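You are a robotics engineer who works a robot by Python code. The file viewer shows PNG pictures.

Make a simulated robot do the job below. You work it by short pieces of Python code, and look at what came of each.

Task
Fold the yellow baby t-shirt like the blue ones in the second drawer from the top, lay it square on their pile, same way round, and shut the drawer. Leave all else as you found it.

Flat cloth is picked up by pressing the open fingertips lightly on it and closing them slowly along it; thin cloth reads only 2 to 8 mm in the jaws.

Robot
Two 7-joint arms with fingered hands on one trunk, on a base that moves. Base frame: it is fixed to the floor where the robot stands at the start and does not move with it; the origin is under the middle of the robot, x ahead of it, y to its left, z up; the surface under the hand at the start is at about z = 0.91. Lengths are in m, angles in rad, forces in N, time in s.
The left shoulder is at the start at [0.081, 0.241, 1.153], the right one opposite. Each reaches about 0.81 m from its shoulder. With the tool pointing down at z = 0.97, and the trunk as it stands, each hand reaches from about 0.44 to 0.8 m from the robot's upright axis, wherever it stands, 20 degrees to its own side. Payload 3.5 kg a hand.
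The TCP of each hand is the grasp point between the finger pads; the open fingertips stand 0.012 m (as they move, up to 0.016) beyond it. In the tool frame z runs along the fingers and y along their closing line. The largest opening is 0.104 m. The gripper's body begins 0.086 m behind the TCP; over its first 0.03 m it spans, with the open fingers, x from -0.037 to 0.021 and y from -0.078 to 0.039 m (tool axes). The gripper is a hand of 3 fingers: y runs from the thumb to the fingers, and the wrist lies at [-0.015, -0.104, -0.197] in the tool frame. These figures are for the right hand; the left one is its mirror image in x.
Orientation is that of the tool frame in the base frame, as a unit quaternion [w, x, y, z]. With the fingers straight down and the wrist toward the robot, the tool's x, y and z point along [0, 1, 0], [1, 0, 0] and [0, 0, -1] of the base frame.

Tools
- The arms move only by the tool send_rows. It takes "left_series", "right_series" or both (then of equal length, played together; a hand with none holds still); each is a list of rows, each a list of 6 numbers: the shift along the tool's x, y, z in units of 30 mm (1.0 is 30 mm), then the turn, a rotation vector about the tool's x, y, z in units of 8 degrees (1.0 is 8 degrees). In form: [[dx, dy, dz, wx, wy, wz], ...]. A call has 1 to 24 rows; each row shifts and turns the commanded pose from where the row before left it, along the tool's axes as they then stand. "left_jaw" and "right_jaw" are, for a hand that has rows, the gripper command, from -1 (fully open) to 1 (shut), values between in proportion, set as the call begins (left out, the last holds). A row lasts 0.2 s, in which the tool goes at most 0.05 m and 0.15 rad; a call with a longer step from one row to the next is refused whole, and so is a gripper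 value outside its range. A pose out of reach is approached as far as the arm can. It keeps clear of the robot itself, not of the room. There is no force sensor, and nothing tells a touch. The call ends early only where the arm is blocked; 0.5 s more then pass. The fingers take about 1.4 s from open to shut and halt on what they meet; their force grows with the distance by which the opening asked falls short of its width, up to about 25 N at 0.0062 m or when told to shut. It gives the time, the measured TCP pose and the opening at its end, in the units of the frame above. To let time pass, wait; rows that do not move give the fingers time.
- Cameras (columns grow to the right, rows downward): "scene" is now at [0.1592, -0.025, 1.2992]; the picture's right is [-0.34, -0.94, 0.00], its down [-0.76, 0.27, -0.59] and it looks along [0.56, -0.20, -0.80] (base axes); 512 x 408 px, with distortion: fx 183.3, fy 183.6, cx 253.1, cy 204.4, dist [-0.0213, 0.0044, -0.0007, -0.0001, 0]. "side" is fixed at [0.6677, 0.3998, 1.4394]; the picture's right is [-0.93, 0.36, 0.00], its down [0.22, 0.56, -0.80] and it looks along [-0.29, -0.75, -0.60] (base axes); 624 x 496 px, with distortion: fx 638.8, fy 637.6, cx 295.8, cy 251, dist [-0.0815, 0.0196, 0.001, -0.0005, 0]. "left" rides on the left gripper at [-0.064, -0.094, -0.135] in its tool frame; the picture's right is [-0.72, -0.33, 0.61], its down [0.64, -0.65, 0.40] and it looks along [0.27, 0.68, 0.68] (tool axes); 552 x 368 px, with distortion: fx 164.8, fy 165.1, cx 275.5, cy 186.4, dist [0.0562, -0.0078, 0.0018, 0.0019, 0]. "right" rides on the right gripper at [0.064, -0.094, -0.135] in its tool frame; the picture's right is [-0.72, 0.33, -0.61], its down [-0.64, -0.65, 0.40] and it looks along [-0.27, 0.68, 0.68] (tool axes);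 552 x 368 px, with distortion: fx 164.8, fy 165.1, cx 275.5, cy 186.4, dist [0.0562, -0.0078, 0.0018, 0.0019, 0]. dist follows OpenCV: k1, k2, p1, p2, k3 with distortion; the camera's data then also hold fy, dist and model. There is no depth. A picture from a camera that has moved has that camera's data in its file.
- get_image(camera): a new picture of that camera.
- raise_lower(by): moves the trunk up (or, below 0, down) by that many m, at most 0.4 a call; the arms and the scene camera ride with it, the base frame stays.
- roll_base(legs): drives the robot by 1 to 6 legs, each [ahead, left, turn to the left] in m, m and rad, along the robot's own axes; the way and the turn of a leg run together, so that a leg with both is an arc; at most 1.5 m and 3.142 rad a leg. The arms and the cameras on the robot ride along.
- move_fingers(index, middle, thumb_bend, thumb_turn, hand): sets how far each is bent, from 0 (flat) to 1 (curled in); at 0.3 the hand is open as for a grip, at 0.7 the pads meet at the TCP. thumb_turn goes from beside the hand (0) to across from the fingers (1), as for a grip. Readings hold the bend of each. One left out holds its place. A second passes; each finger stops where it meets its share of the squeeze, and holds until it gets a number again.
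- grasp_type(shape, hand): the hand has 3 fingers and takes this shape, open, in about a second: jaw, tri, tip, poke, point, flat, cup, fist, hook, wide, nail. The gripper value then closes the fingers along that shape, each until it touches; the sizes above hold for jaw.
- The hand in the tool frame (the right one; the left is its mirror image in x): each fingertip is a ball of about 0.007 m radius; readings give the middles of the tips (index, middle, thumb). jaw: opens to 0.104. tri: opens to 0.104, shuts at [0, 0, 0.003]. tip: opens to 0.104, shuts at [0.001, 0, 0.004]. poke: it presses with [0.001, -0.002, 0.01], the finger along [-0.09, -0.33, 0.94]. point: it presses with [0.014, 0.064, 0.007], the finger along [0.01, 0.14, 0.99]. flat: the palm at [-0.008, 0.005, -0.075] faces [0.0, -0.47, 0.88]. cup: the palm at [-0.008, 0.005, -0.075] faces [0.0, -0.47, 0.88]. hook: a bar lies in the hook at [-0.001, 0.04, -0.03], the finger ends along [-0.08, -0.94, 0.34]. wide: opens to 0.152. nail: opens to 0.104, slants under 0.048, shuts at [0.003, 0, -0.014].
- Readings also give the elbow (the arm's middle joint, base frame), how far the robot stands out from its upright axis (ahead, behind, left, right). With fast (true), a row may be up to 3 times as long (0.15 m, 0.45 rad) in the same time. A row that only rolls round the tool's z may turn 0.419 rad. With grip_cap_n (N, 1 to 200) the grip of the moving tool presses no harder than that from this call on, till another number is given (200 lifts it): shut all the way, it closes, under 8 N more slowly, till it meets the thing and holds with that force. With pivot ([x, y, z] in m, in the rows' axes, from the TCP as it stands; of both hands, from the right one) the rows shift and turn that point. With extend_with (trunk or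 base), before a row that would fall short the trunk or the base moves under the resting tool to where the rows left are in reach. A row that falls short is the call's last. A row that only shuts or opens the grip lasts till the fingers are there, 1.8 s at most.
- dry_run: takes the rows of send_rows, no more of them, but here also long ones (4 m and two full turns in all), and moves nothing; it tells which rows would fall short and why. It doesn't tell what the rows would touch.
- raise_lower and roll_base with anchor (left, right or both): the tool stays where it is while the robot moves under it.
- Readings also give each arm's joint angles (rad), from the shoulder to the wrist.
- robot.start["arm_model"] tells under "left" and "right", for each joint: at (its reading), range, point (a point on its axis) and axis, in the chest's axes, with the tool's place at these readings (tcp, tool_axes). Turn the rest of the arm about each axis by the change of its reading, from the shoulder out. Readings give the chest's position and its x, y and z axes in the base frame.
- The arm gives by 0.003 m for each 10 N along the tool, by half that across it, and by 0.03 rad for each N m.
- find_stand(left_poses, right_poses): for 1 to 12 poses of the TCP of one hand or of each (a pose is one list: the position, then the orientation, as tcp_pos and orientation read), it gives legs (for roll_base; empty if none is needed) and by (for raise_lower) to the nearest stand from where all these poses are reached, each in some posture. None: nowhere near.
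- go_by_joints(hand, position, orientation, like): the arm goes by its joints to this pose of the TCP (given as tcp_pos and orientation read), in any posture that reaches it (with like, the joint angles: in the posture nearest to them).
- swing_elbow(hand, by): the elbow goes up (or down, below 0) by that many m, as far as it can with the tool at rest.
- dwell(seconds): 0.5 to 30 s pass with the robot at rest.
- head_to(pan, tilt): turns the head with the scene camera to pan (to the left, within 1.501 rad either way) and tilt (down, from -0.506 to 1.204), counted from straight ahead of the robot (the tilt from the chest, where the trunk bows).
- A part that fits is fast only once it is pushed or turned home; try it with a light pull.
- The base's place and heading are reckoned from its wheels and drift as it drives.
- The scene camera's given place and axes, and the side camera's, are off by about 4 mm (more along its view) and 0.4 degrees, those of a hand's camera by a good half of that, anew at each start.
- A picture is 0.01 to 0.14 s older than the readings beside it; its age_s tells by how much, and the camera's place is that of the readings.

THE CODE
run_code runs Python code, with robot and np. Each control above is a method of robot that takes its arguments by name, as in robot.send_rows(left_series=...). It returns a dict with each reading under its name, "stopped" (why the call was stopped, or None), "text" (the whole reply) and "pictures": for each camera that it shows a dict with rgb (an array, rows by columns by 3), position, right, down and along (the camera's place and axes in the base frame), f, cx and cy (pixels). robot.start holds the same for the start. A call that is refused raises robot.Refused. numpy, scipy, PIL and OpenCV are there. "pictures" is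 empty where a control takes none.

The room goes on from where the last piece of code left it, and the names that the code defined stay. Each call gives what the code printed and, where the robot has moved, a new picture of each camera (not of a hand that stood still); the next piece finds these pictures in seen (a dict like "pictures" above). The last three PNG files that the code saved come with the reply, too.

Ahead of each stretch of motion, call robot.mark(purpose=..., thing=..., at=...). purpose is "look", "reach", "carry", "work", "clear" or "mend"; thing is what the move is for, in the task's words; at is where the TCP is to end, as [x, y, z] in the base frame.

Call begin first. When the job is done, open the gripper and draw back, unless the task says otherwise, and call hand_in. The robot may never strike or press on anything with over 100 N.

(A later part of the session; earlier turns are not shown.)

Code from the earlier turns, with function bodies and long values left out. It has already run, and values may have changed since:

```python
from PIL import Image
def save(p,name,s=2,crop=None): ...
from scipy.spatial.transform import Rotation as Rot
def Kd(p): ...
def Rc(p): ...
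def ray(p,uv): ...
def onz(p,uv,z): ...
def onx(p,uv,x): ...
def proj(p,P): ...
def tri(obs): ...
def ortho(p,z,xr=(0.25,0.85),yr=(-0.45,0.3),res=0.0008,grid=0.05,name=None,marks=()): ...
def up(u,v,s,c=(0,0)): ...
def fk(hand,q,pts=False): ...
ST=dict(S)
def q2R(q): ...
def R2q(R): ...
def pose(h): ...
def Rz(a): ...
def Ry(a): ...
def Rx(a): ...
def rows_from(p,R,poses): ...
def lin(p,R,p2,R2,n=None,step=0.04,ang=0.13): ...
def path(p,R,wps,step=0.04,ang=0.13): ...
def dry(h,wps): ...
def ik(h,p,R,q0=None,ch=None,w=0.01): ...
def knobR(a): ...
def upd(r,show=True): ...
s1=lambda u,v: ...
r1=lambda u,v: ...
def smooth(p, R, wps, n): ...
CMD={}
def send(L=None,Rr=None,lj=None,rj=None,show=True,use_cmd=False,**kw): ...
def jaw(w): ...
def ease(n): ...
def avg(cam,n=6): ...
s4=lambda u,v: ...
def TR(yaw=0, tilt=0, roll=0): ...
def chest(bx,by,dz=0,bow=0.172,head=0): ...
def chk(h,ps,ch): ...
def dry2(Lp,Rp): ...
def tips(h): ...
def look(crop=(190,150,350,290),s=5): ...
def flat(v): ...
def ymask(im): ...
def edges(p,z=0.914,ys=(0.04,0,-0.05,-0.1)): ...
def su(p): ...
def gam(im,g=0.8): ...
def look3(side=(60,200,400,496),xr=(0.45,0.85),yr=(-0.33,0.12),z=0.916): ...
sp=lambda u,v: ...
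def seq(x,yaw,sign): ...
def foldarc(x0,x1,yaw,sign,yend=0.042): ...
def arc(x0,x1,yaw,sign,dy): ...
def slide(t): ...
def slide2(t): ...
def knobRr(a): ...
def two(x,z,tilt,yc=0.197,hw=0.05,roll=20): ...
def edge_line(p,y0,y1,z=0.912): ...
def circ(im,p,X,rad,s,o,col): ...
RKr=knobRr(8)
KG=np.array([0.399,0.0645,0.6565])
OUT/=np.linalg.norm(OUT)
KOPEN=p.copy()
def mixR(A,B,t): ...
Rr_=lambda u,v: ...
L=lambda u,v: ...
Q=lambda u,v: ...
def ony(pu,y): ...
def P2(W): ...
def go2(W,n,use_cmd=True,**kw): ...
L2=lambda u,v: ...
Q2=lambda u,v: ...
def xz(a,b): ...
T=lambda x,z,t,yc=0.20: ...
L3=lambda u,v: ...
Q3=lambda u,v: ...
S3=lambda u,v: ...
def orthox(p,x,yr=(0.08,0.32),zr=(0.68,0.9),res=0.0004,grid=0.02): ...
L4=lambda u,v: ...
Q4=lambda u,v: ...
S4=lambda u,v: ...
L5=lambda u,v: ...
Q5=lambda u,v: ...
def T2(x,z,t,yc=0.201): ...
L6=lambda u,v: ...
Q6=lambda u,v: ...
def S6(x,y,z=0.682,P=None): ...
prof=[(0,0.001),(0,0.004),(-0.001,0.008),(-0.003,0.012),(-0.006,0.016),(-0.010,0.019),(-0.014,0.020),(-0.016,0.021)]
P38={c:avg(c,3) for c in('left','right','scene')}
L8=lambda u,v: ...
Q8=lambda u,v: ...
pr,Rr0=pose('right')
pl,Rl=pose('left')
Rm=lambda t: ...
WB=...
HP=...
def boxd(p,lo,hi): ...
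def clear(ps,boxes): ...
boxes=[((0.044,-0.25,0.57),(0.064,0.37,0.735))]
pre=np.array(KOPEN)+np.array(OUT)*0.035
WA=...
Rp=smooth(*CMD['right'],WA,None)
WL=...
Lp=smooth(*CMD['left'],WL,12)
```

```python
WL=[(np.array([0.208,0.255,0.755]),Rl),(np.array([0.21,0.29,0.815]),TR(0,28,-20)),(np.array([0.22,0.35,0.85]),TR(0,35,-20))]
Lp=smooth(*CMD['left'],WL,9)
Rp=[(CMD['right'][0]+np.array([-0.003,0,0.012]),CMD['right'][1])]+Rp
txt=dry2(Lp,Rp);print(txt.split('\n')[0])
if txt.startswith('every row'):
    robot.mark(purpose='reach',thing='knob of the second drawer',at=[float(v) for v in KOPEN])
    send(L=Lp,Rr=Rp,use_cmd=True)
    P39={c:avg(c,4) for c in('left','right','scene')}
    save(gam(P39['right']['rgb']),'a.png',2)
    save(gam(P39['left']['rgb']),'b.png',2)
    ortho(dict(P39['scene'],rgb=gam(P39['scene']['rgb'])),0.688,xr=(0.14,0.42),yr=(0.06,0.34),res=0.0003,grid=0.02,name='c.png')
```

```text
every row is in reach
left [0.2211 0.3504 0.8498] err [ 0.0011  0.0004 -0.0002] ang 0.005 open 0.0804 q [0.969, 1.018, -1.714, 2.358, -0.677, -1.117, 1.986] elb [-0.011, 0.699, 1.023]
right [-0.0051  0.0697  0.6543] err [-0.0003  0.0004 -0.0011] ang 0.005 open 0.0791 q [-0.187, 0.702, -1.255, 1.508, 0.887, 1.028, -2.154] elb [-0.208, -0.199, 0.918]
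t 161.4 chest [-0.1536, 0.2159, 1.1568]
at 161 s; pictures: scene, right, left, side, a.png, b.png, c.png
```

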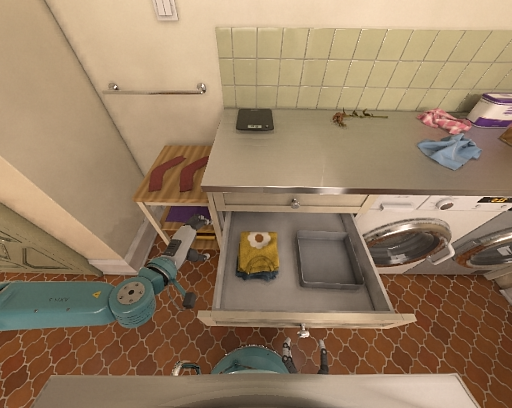

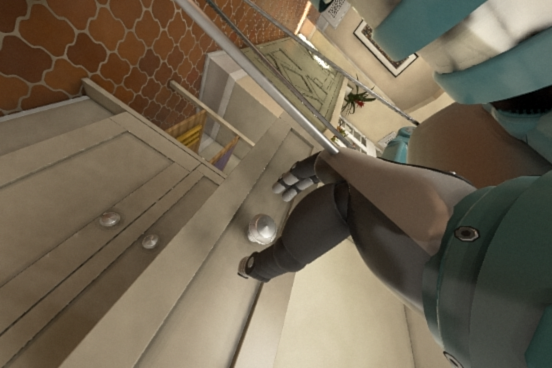

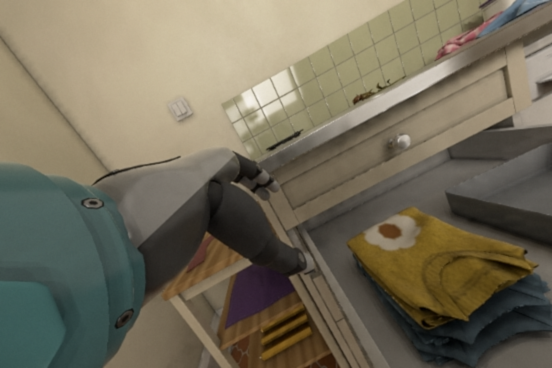

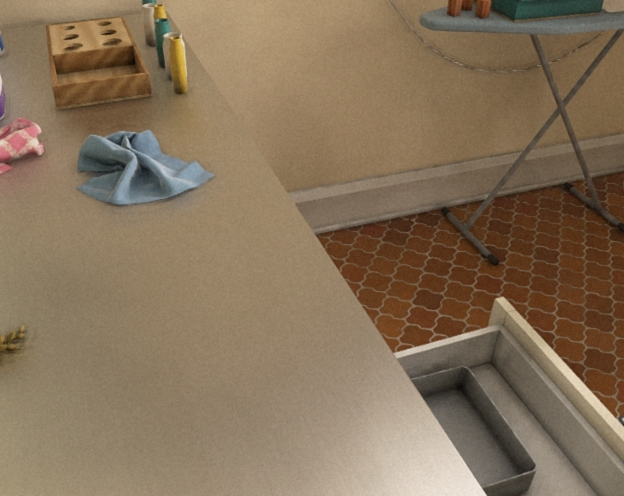

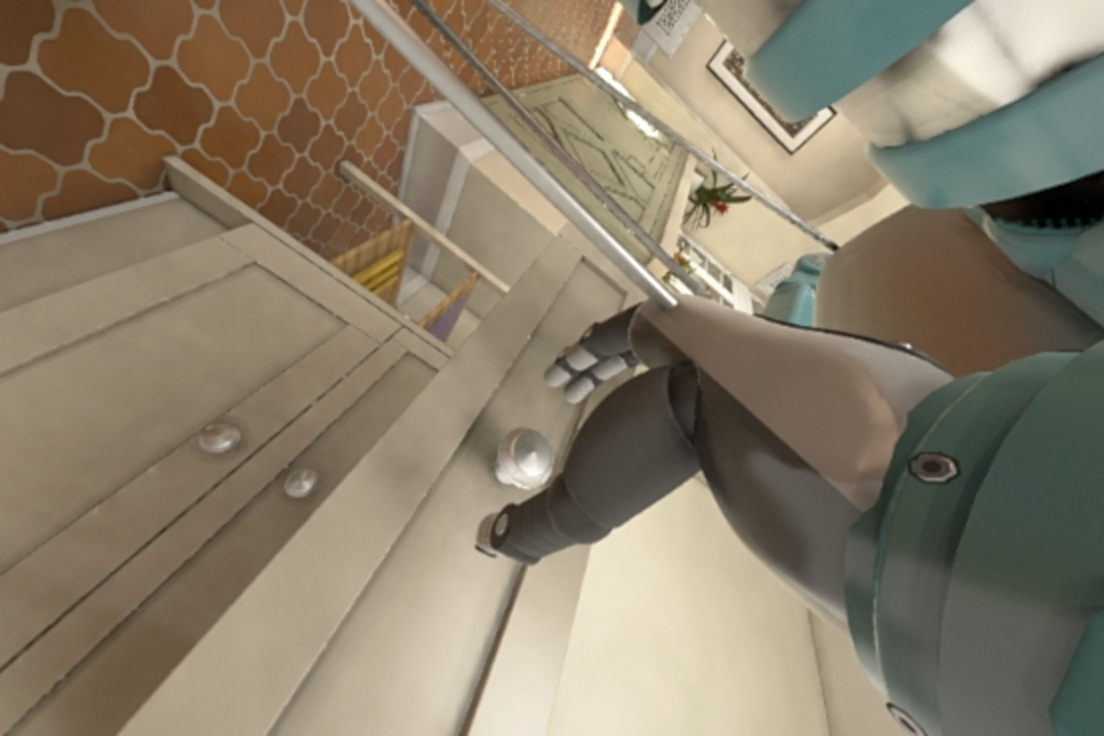

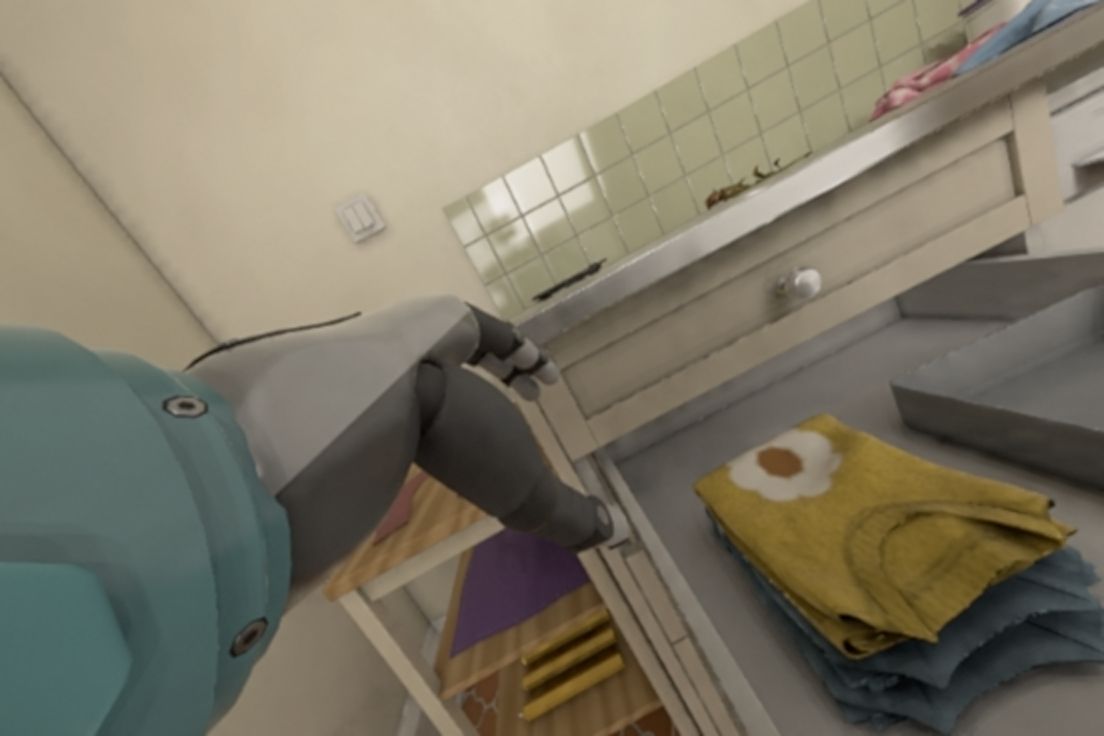

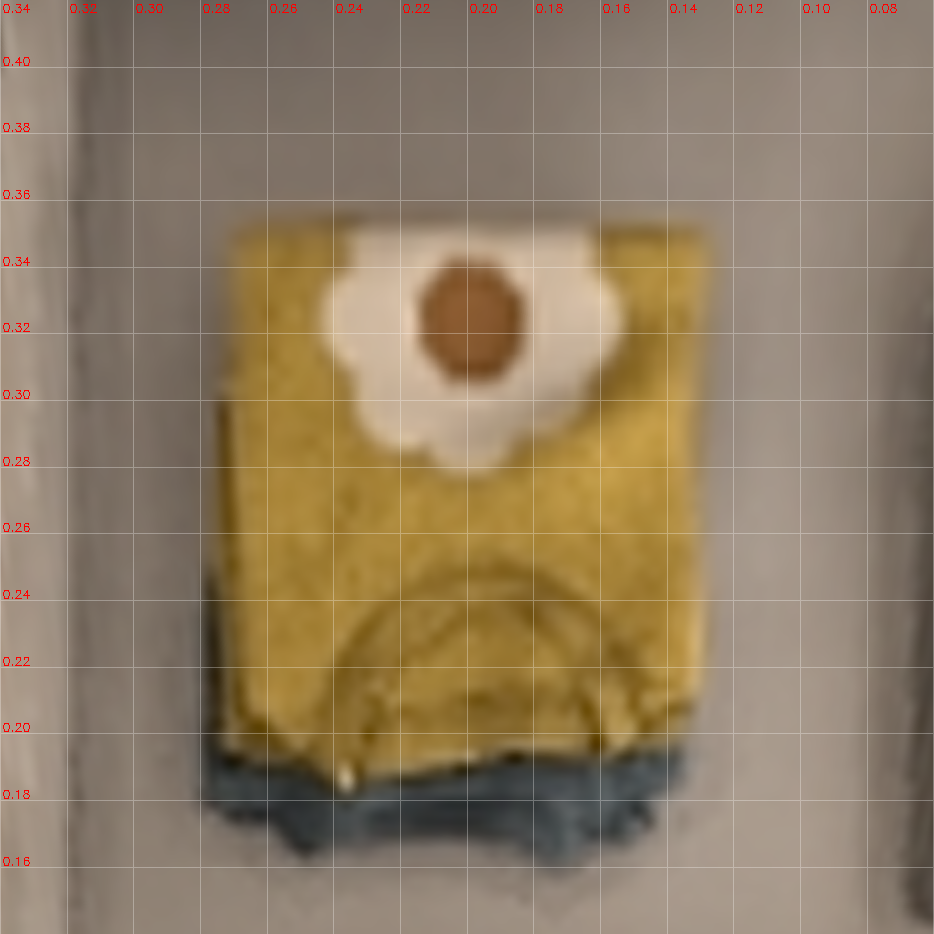

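```python
pL=P39['left']
for uv in ((415,208),(432,217),(452,227),(480,238),(526,251)):
    print('right edge',np.round(ony((pL,uv),0.137),3))
for uv in ((300,223),(400,180),(500,127)):
    print('drawer1 bottom',np.round(onx(pL,uv,0.413),3))
print('knob',tri([(P39['right'],(262,229)),(P39['scene'],(303.5,333))]))
print(proj(P39['right'],np.array([KOPEN+np.array([-0.008,0,0])])),proj(P39['scene'],np.array([KOPEN+np.array([-0.008,0,0])])))
save(gam(pL['rgb']),'a.png',5,(330,190,552,368))
save(gam(P39['scene']['rgb']),'b.png',8,(265,305,345,380))
```

```text
right edge [0.325 0.137 0.706]
right edge [0.299 0.137 0.699]
right edge [0.273 0.137 0.692]
right edge [0.243 0.137 0.691]
right edge [0.205 0.137 0.697]
drawer1 bottom [0.413 0.328 0.739]
drawer1 bottom [0.413 0.08  0.718]
drawer1 bottom [ 0.413 -0.158  0.723]
knob (array([0.0209, 0.0693, 0.659 ]), [0.0003, 0.0003])
[[258.8845 227.7868]] [[303.4312 332.5464]]
at 161 s; pictures: a.png, b.png
```

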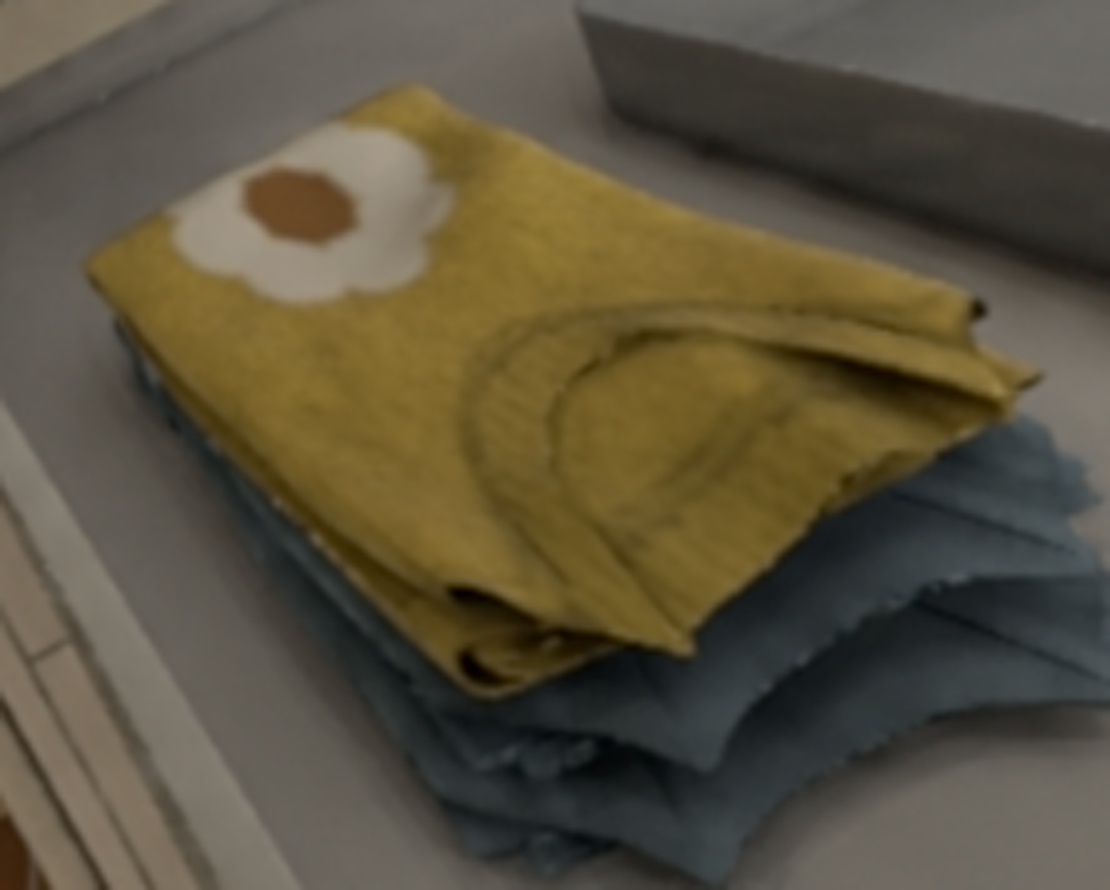

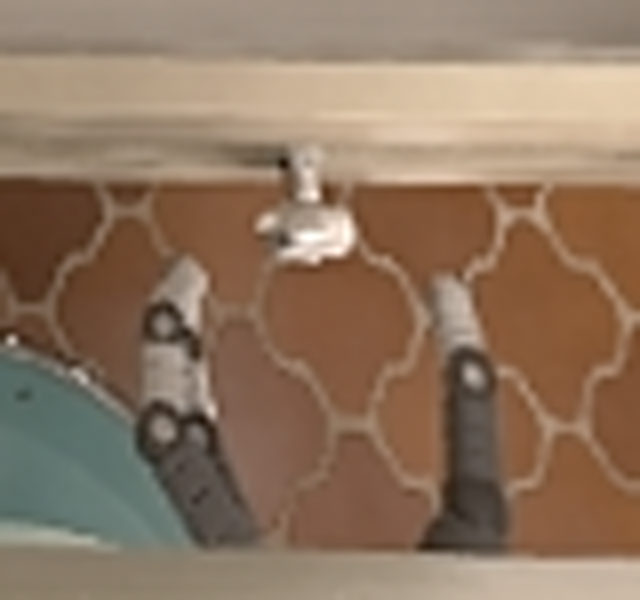

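```python
p0,R0=CMD['right']
send(Rr=[(p0+(np.array(KOPEN)-p0)*t,RKr) for t in (0.35,0.75,1.0)],rj=jaw(0.045),use_cmd=True)
send(Rr=[(np.array(KOPEN),RKr)],rj=1,use_cmd=True,grip_cap_n=20)
print(tips('right'))
robot.mark(purpose='work',thing='second drawer, shutting it',at=[float(v) for v in KG])
n=20;s=(1-np.cos(np.pi*np.arange(1,n+1)/n))/2
end=np.array(KG)+np.array(OUT)*0.008
Rp=[(np.array(KOPEN)+(end-np.array(KOPEN))*t,RKr) for t in s]
txt=dry2(None,Rp);print(txt.split('\n')[0])
if txt.startswith('every row') and ST['right_opening']>0.004:
    send(Rr=Rp,use_cmd=True)
    print(tips('right'))
P40={c:avg(c,3) for c in('left','right','scene')}
save(gam(P40['right']['rgb']),'a.png',2)
save(gam(P40['left']['rgb']),'b.png',2)
save(gam(P40['scene']['rgb']),'c.png',5,(185,170,385,290))
```

```text
right [0.0279 0.07   0.6542] err [-0.0023  0.0012 -0.0012] ang 0.004 open 0.0428 q [-0.14, 0.71, -1.222, 1.534, 0.909, 0.951, -2.129] elb [-0.196, -0.201, 0.916]
t 162.5 chest [-0.1538, 0.216, 1.1569]
right [0.0279 0.0696 0.6543] err [-0.0023  0.0008 -0.0011] ang 0.004 open 0.0301 q [-0.138, 0.712, -1.223, 1.534, 0.908, 0.951, -2.128] elb [-0.195, -0.202, 0.916]
t 163.3 chest [-0.1538, 0.2159, 1.1569]
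[[0.0313 0.0877 0.6476]
 [0.0337 0.0895 0.6649]
 [0.0306 0.0427 0.6548]]
every row is in reach
right [0.3895 0.066  0.6533] err [-0.0015  0.0014 -0.0032] ang 0.009 open 0.0155 q [0.705, 0.37, -1.33, 0.744, 0.789, 0.688, -1.384] elb [0.024, -0.106, 0.906]
t 167.7 chest [-0.153, 0.2159, 1.1567]
[[0.3911 0.0764 0.6465]
 [0.3926 0.0742 0.6637]
 [0.3917 0.0479 0.6527]]
at 168 s; pictures: scene, right, side, a.png, b.png, c.png
```

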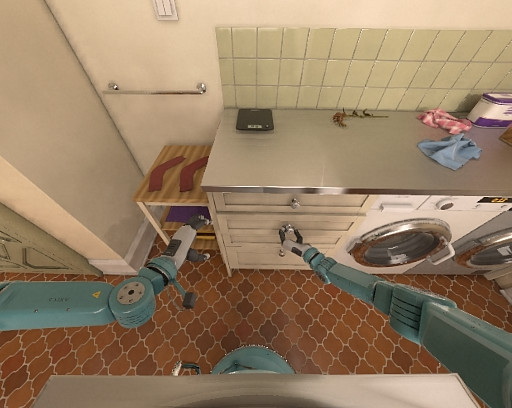

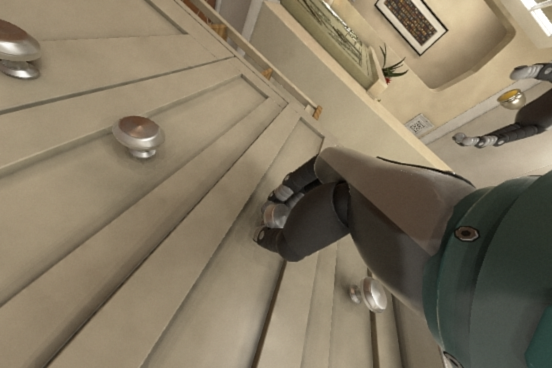

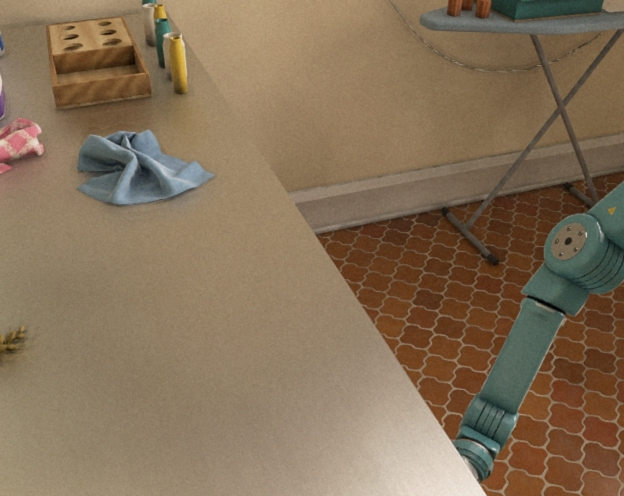

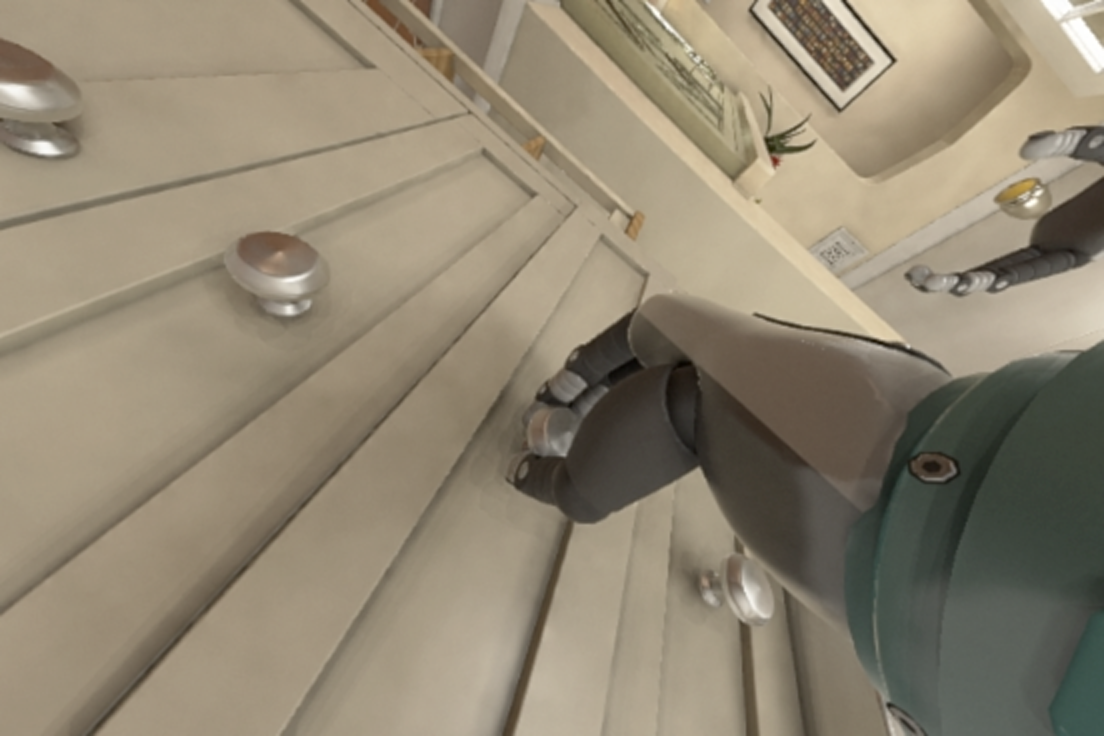

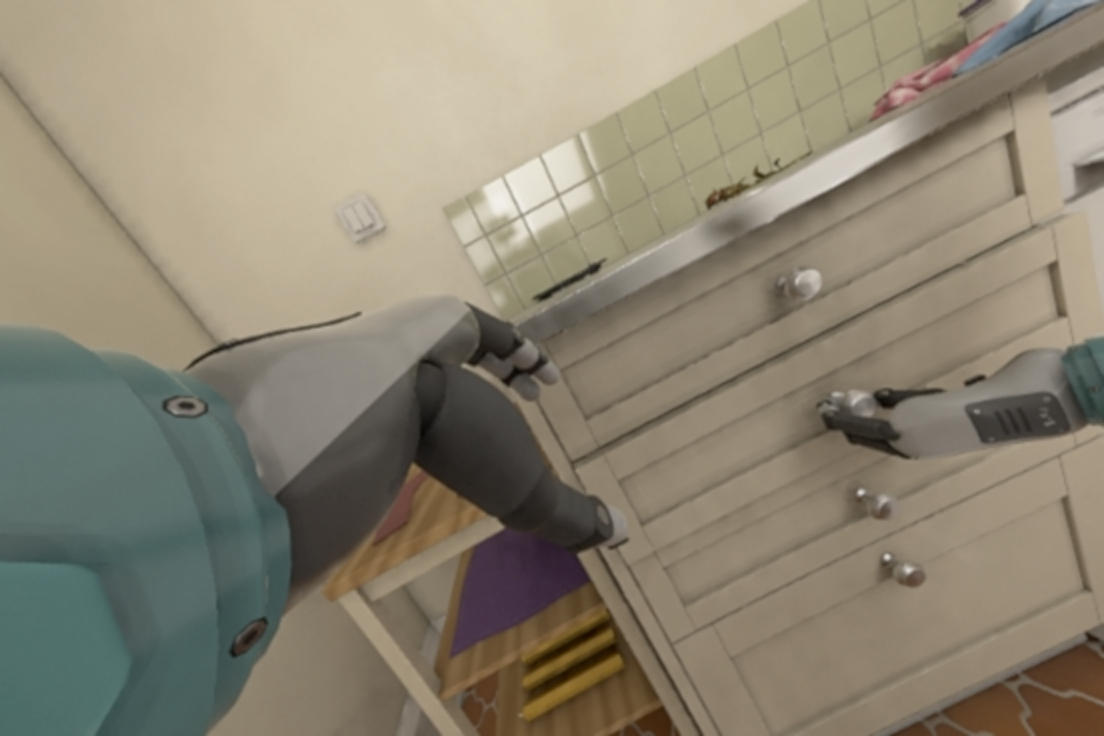

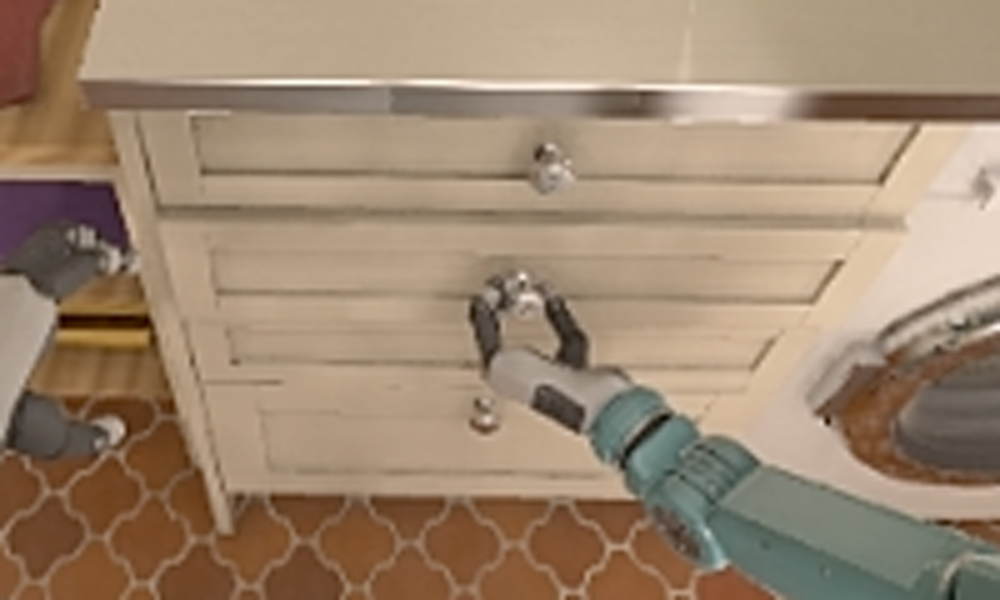

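```python
p0,R0=CMD['right']
tgt=np.array(KG)-np.array(OUT)*0.005
send(Rr=[(p0+(tgt-p0)*t,RKr) for t in (0.25,0.5,0.7,0.87,1.0)],use_cmd=True)
print(tips('right'))
P41={c:avg(c,3) for c in('left','right','scene')}
save(gam(P41['right']['rgb']),'a.png',2)
save(gam(P41['left']['rgb']),'b.png',4,(270,60,552,330))
save(gam(P41['scene']['rgb']),'c.png',5,(185,170,385,290))
```

```text
right [0.4022 0.0656 0.6535] err [-0.0018  0.0012 -0.003 ] ang 0.006 open 0.0151 q [0.744, 0.323, -1.356, 0.641, 0.764, 0.717, -1.318] elb [0.034, -0.092, 0.909]
t 169.1 chest [-0.1532, 0.216, 1.1567]
[[0.4038 0.076  0.6467]
 [0.4053 0.0738 0.664 ]
 [0.4044 0.0475 0.6528]]
at 169 s; pictures: scene, right, side, a.png, b.png, c.png
```

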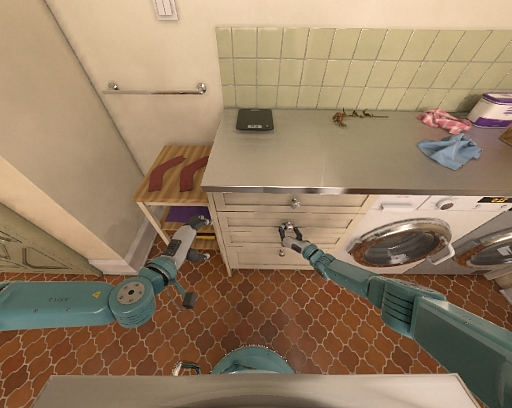

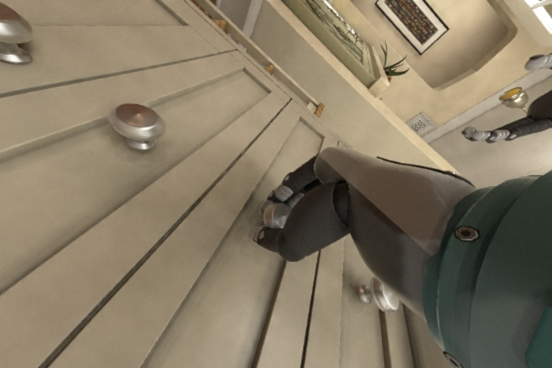

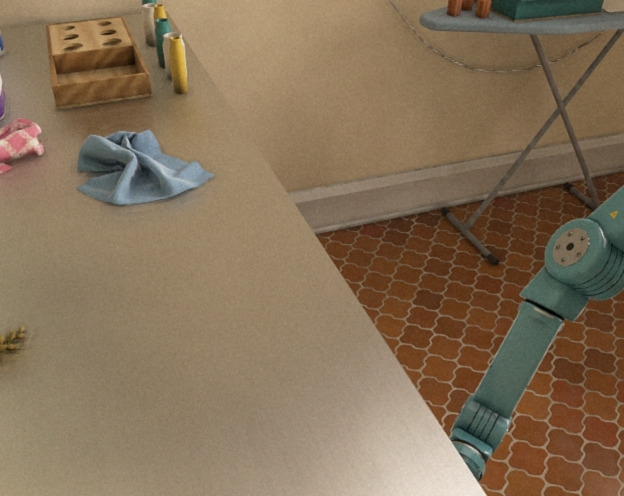

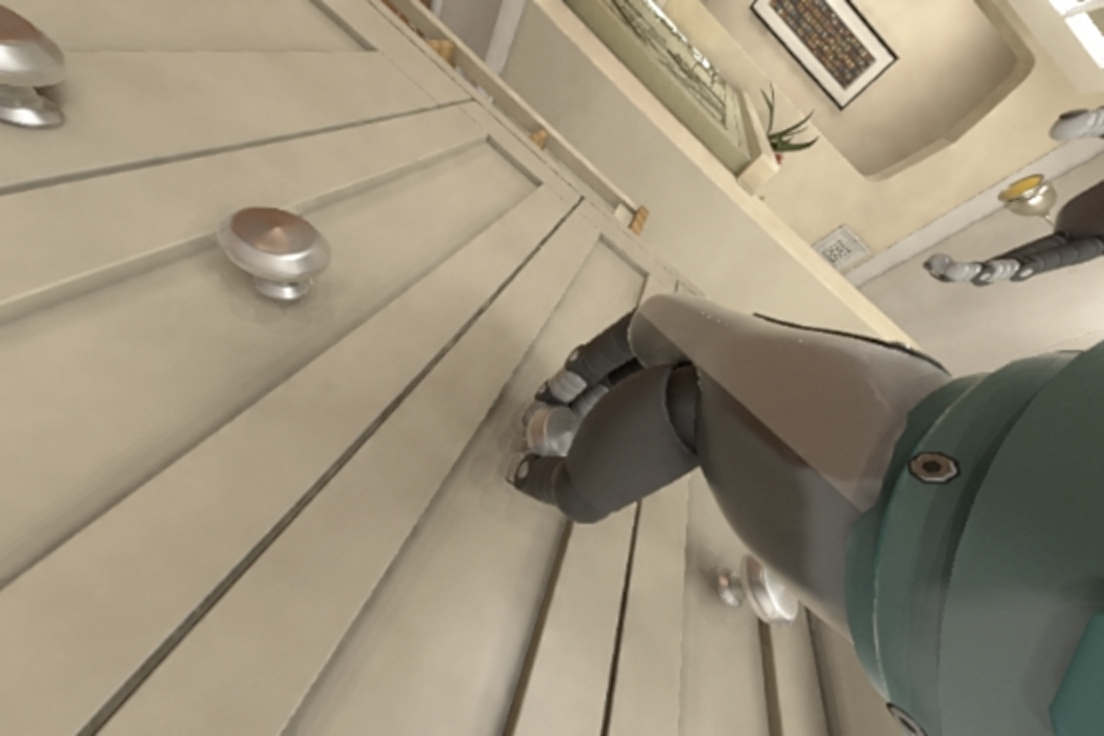

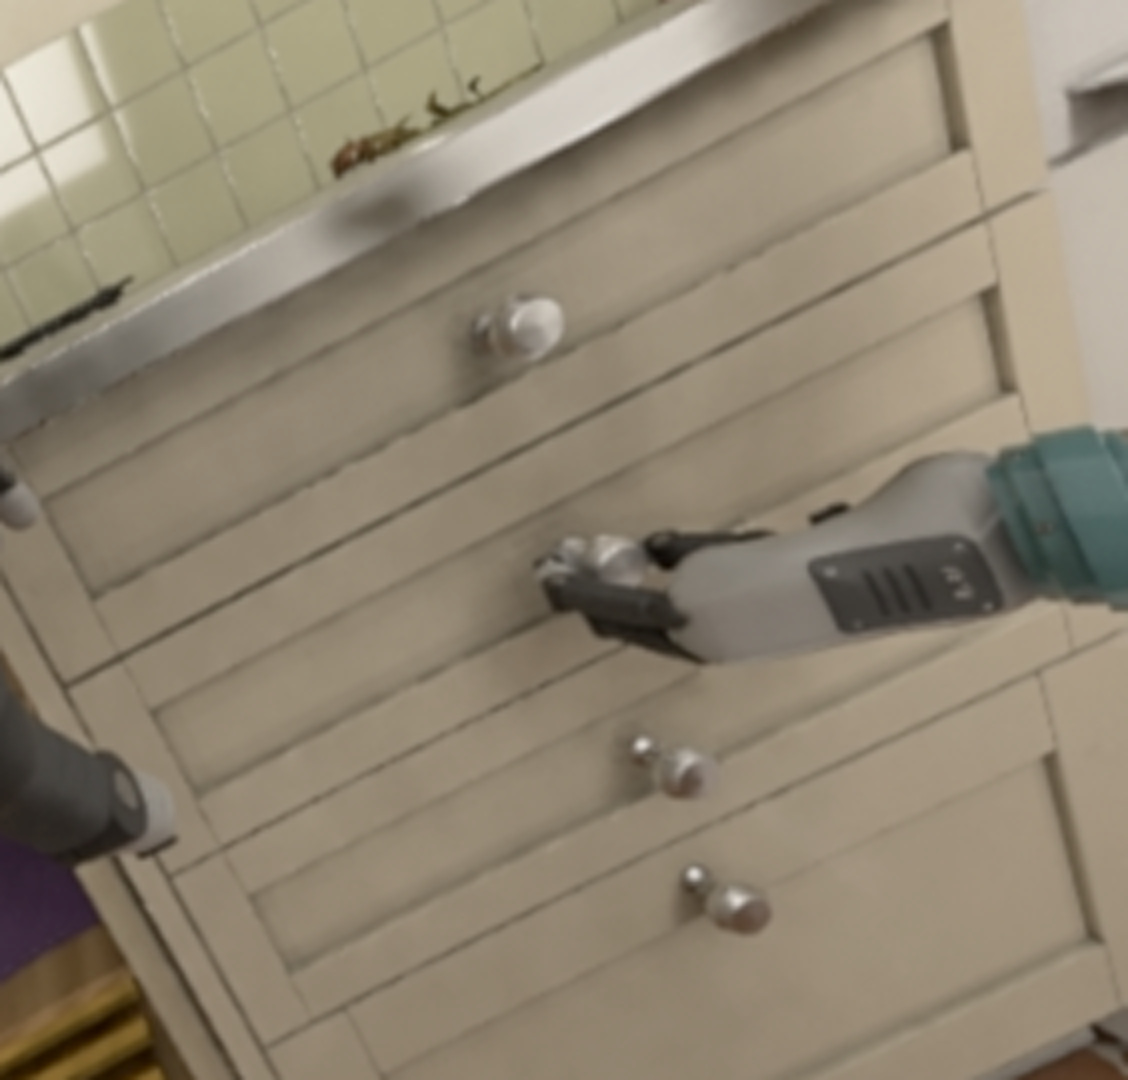

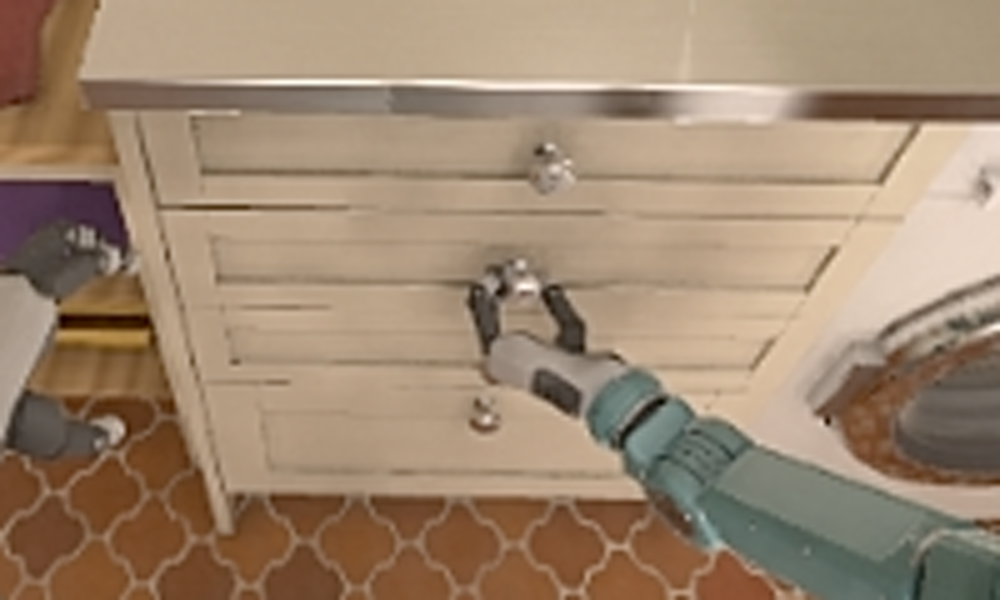

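```python
p0,R0=CMD['right']
tgt=p0-np.array(OUT)*0.0035
send(Rr=[(p0+(tgt-p0)*t,RKr) for t in (0.5,1.0)],use_cmd=True)
print(tips('right'))
P42={c:avg(c,4) for c in('left','right')}
a=np.hstack([gam(P41['left']['rgb'])[90:170,490:552],gam(P42['left']['rgb'])[90:170,490:552]])
save(a,'a.png',9)
save(gam(P42['right']['rgb']),'b.png',2)
```

```text
right [0.4033 0.0658 0.6534] err [-0.0042  0.0014 -0.0031] ang 0.009 open 0.0153 q [0.749, 0.314, -1.363, 0.618, 0.757, 0.726, -1.304] elb [0.035, -0.089, 0.909]
t 169.8 chest [-0.1536, 0.216, 1.1567]
[[0.4049 0.0762 0.6466]
 [0.4064 0.074  0.6639]
 [0.4055 0.0477 0.6527]]
at 170 s; pictures: scene, side, a.png, b.png
```

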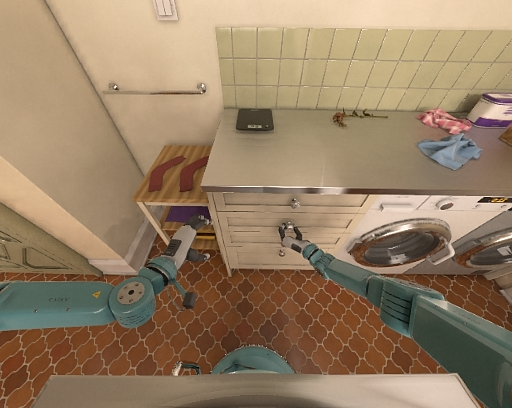

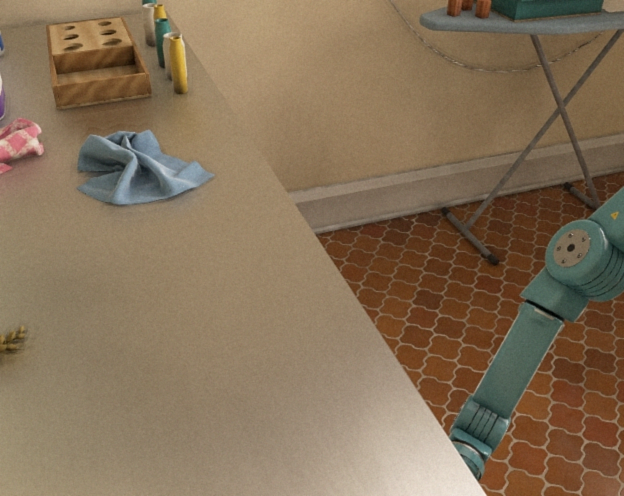

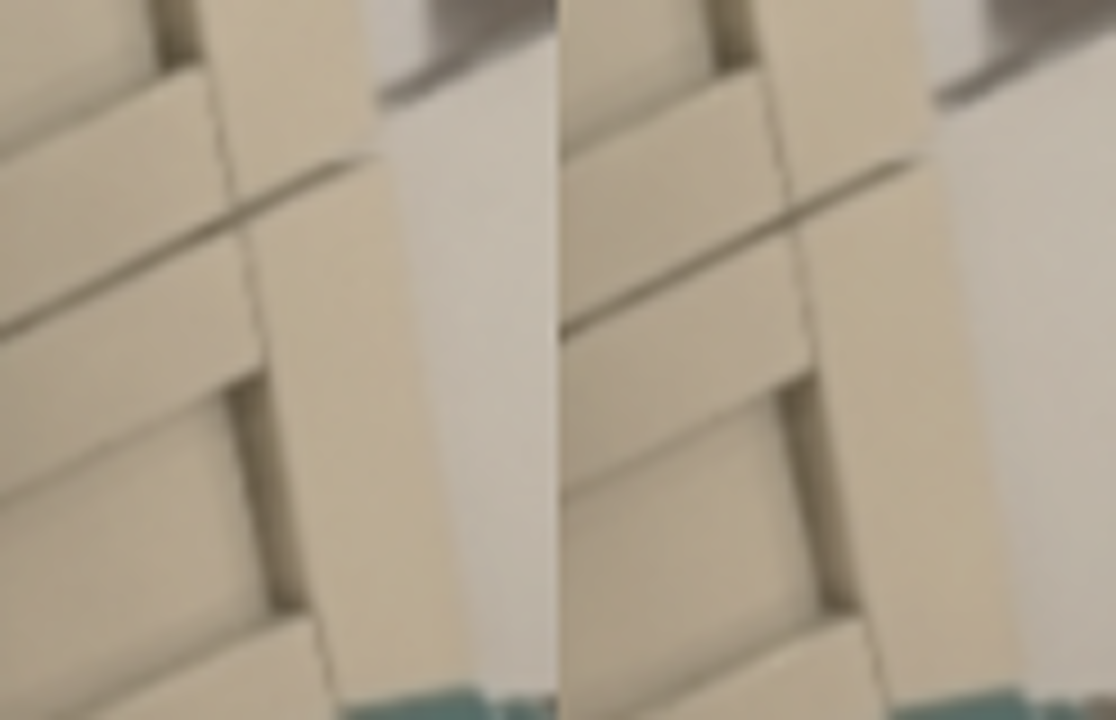

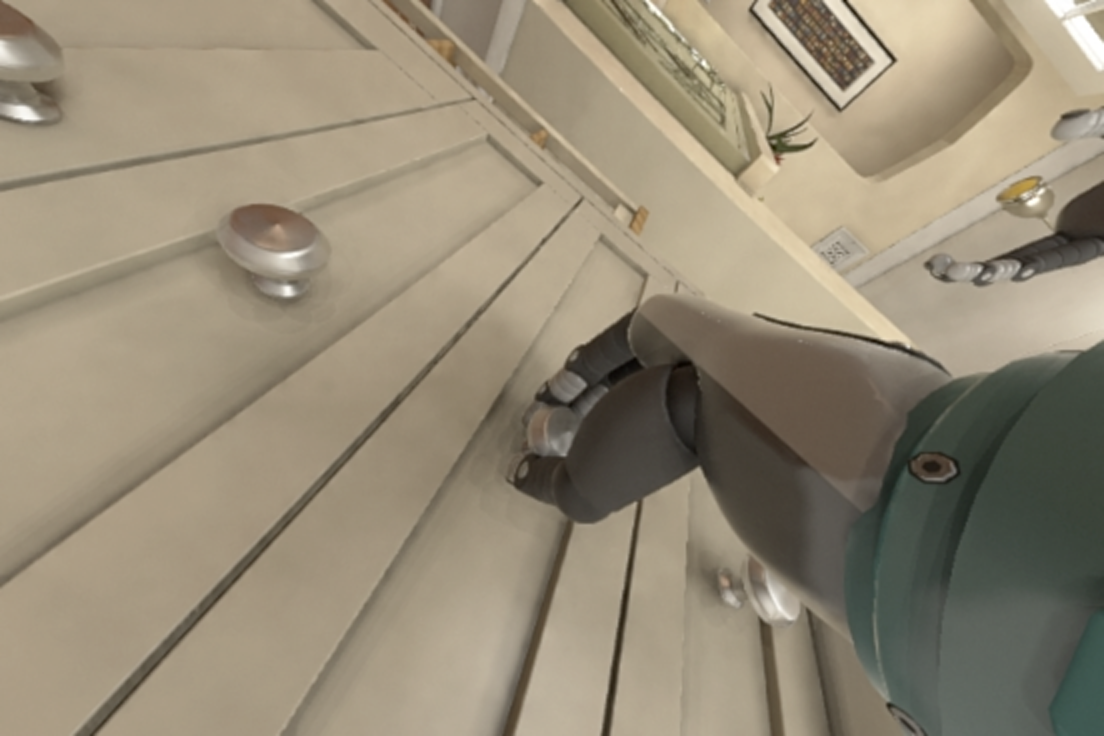

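```python
O=np.array(OUT);p0,R0=CMD['right']
fin=p0+O*0.15+np.array([0,-0.02,0.04])
robot.mark(purpose='clear',thing='knob of the second drawer',at=[float(v) for v in fin])
send(Rr=[(p0+O*d,RKr) for d in (0.002,0.004,0.005,0.006,0.006)],rj=jaw(0.08),use_cmd=True)
if ST['right_opening']>0.05:
    p1,_=CMD['right']
    send(Rr=smooth(p1,RKr,[(p1+O*0.06,RKr),(fin,RKr)],7),use_cmd=True)
P43={c:avg(c,4) for c in('left','right','scene','side')}
save(gam(P43['left']['rgb']),'a.png',4,(270,60,552,330))
s0=robot.start['pictures']
Image.fromarray(np.hstack([s0['side']['rgb'],P43['side']['rgb']])).save('b.png')
save(np.hstack([s0['scene']['rgb'],P43['scene']['rgb']]),'c.png',1.6)
```

```text
right [0.3999 0.0633 0.6536] err [-0.0016 -0.0012 -0.0029] ang 0.004 open 0.0801 q [0.733, 0.339, -1.346, 0.668, 0.77, 0.703, -1.328] elb [0.031, -0.097, 0.908]
t 171.3 chest [-0.1536, 0.2157, 1.1567]
right [0.2565 0.0468 0.695 ] err [-0.001   0.0005 -0.0015] ang 0.006 open 0.0814 q [0.298, 0.744, -1.105, 1.534, 1.058, 0.546, -1.918] elb [-0.086, -0.209, 0.917]
t 173.1 chest [-0.1535, 0.2158, 1.1566]
at 173 s; pictures: scene, right, side, a.png, b.png, c.png
```

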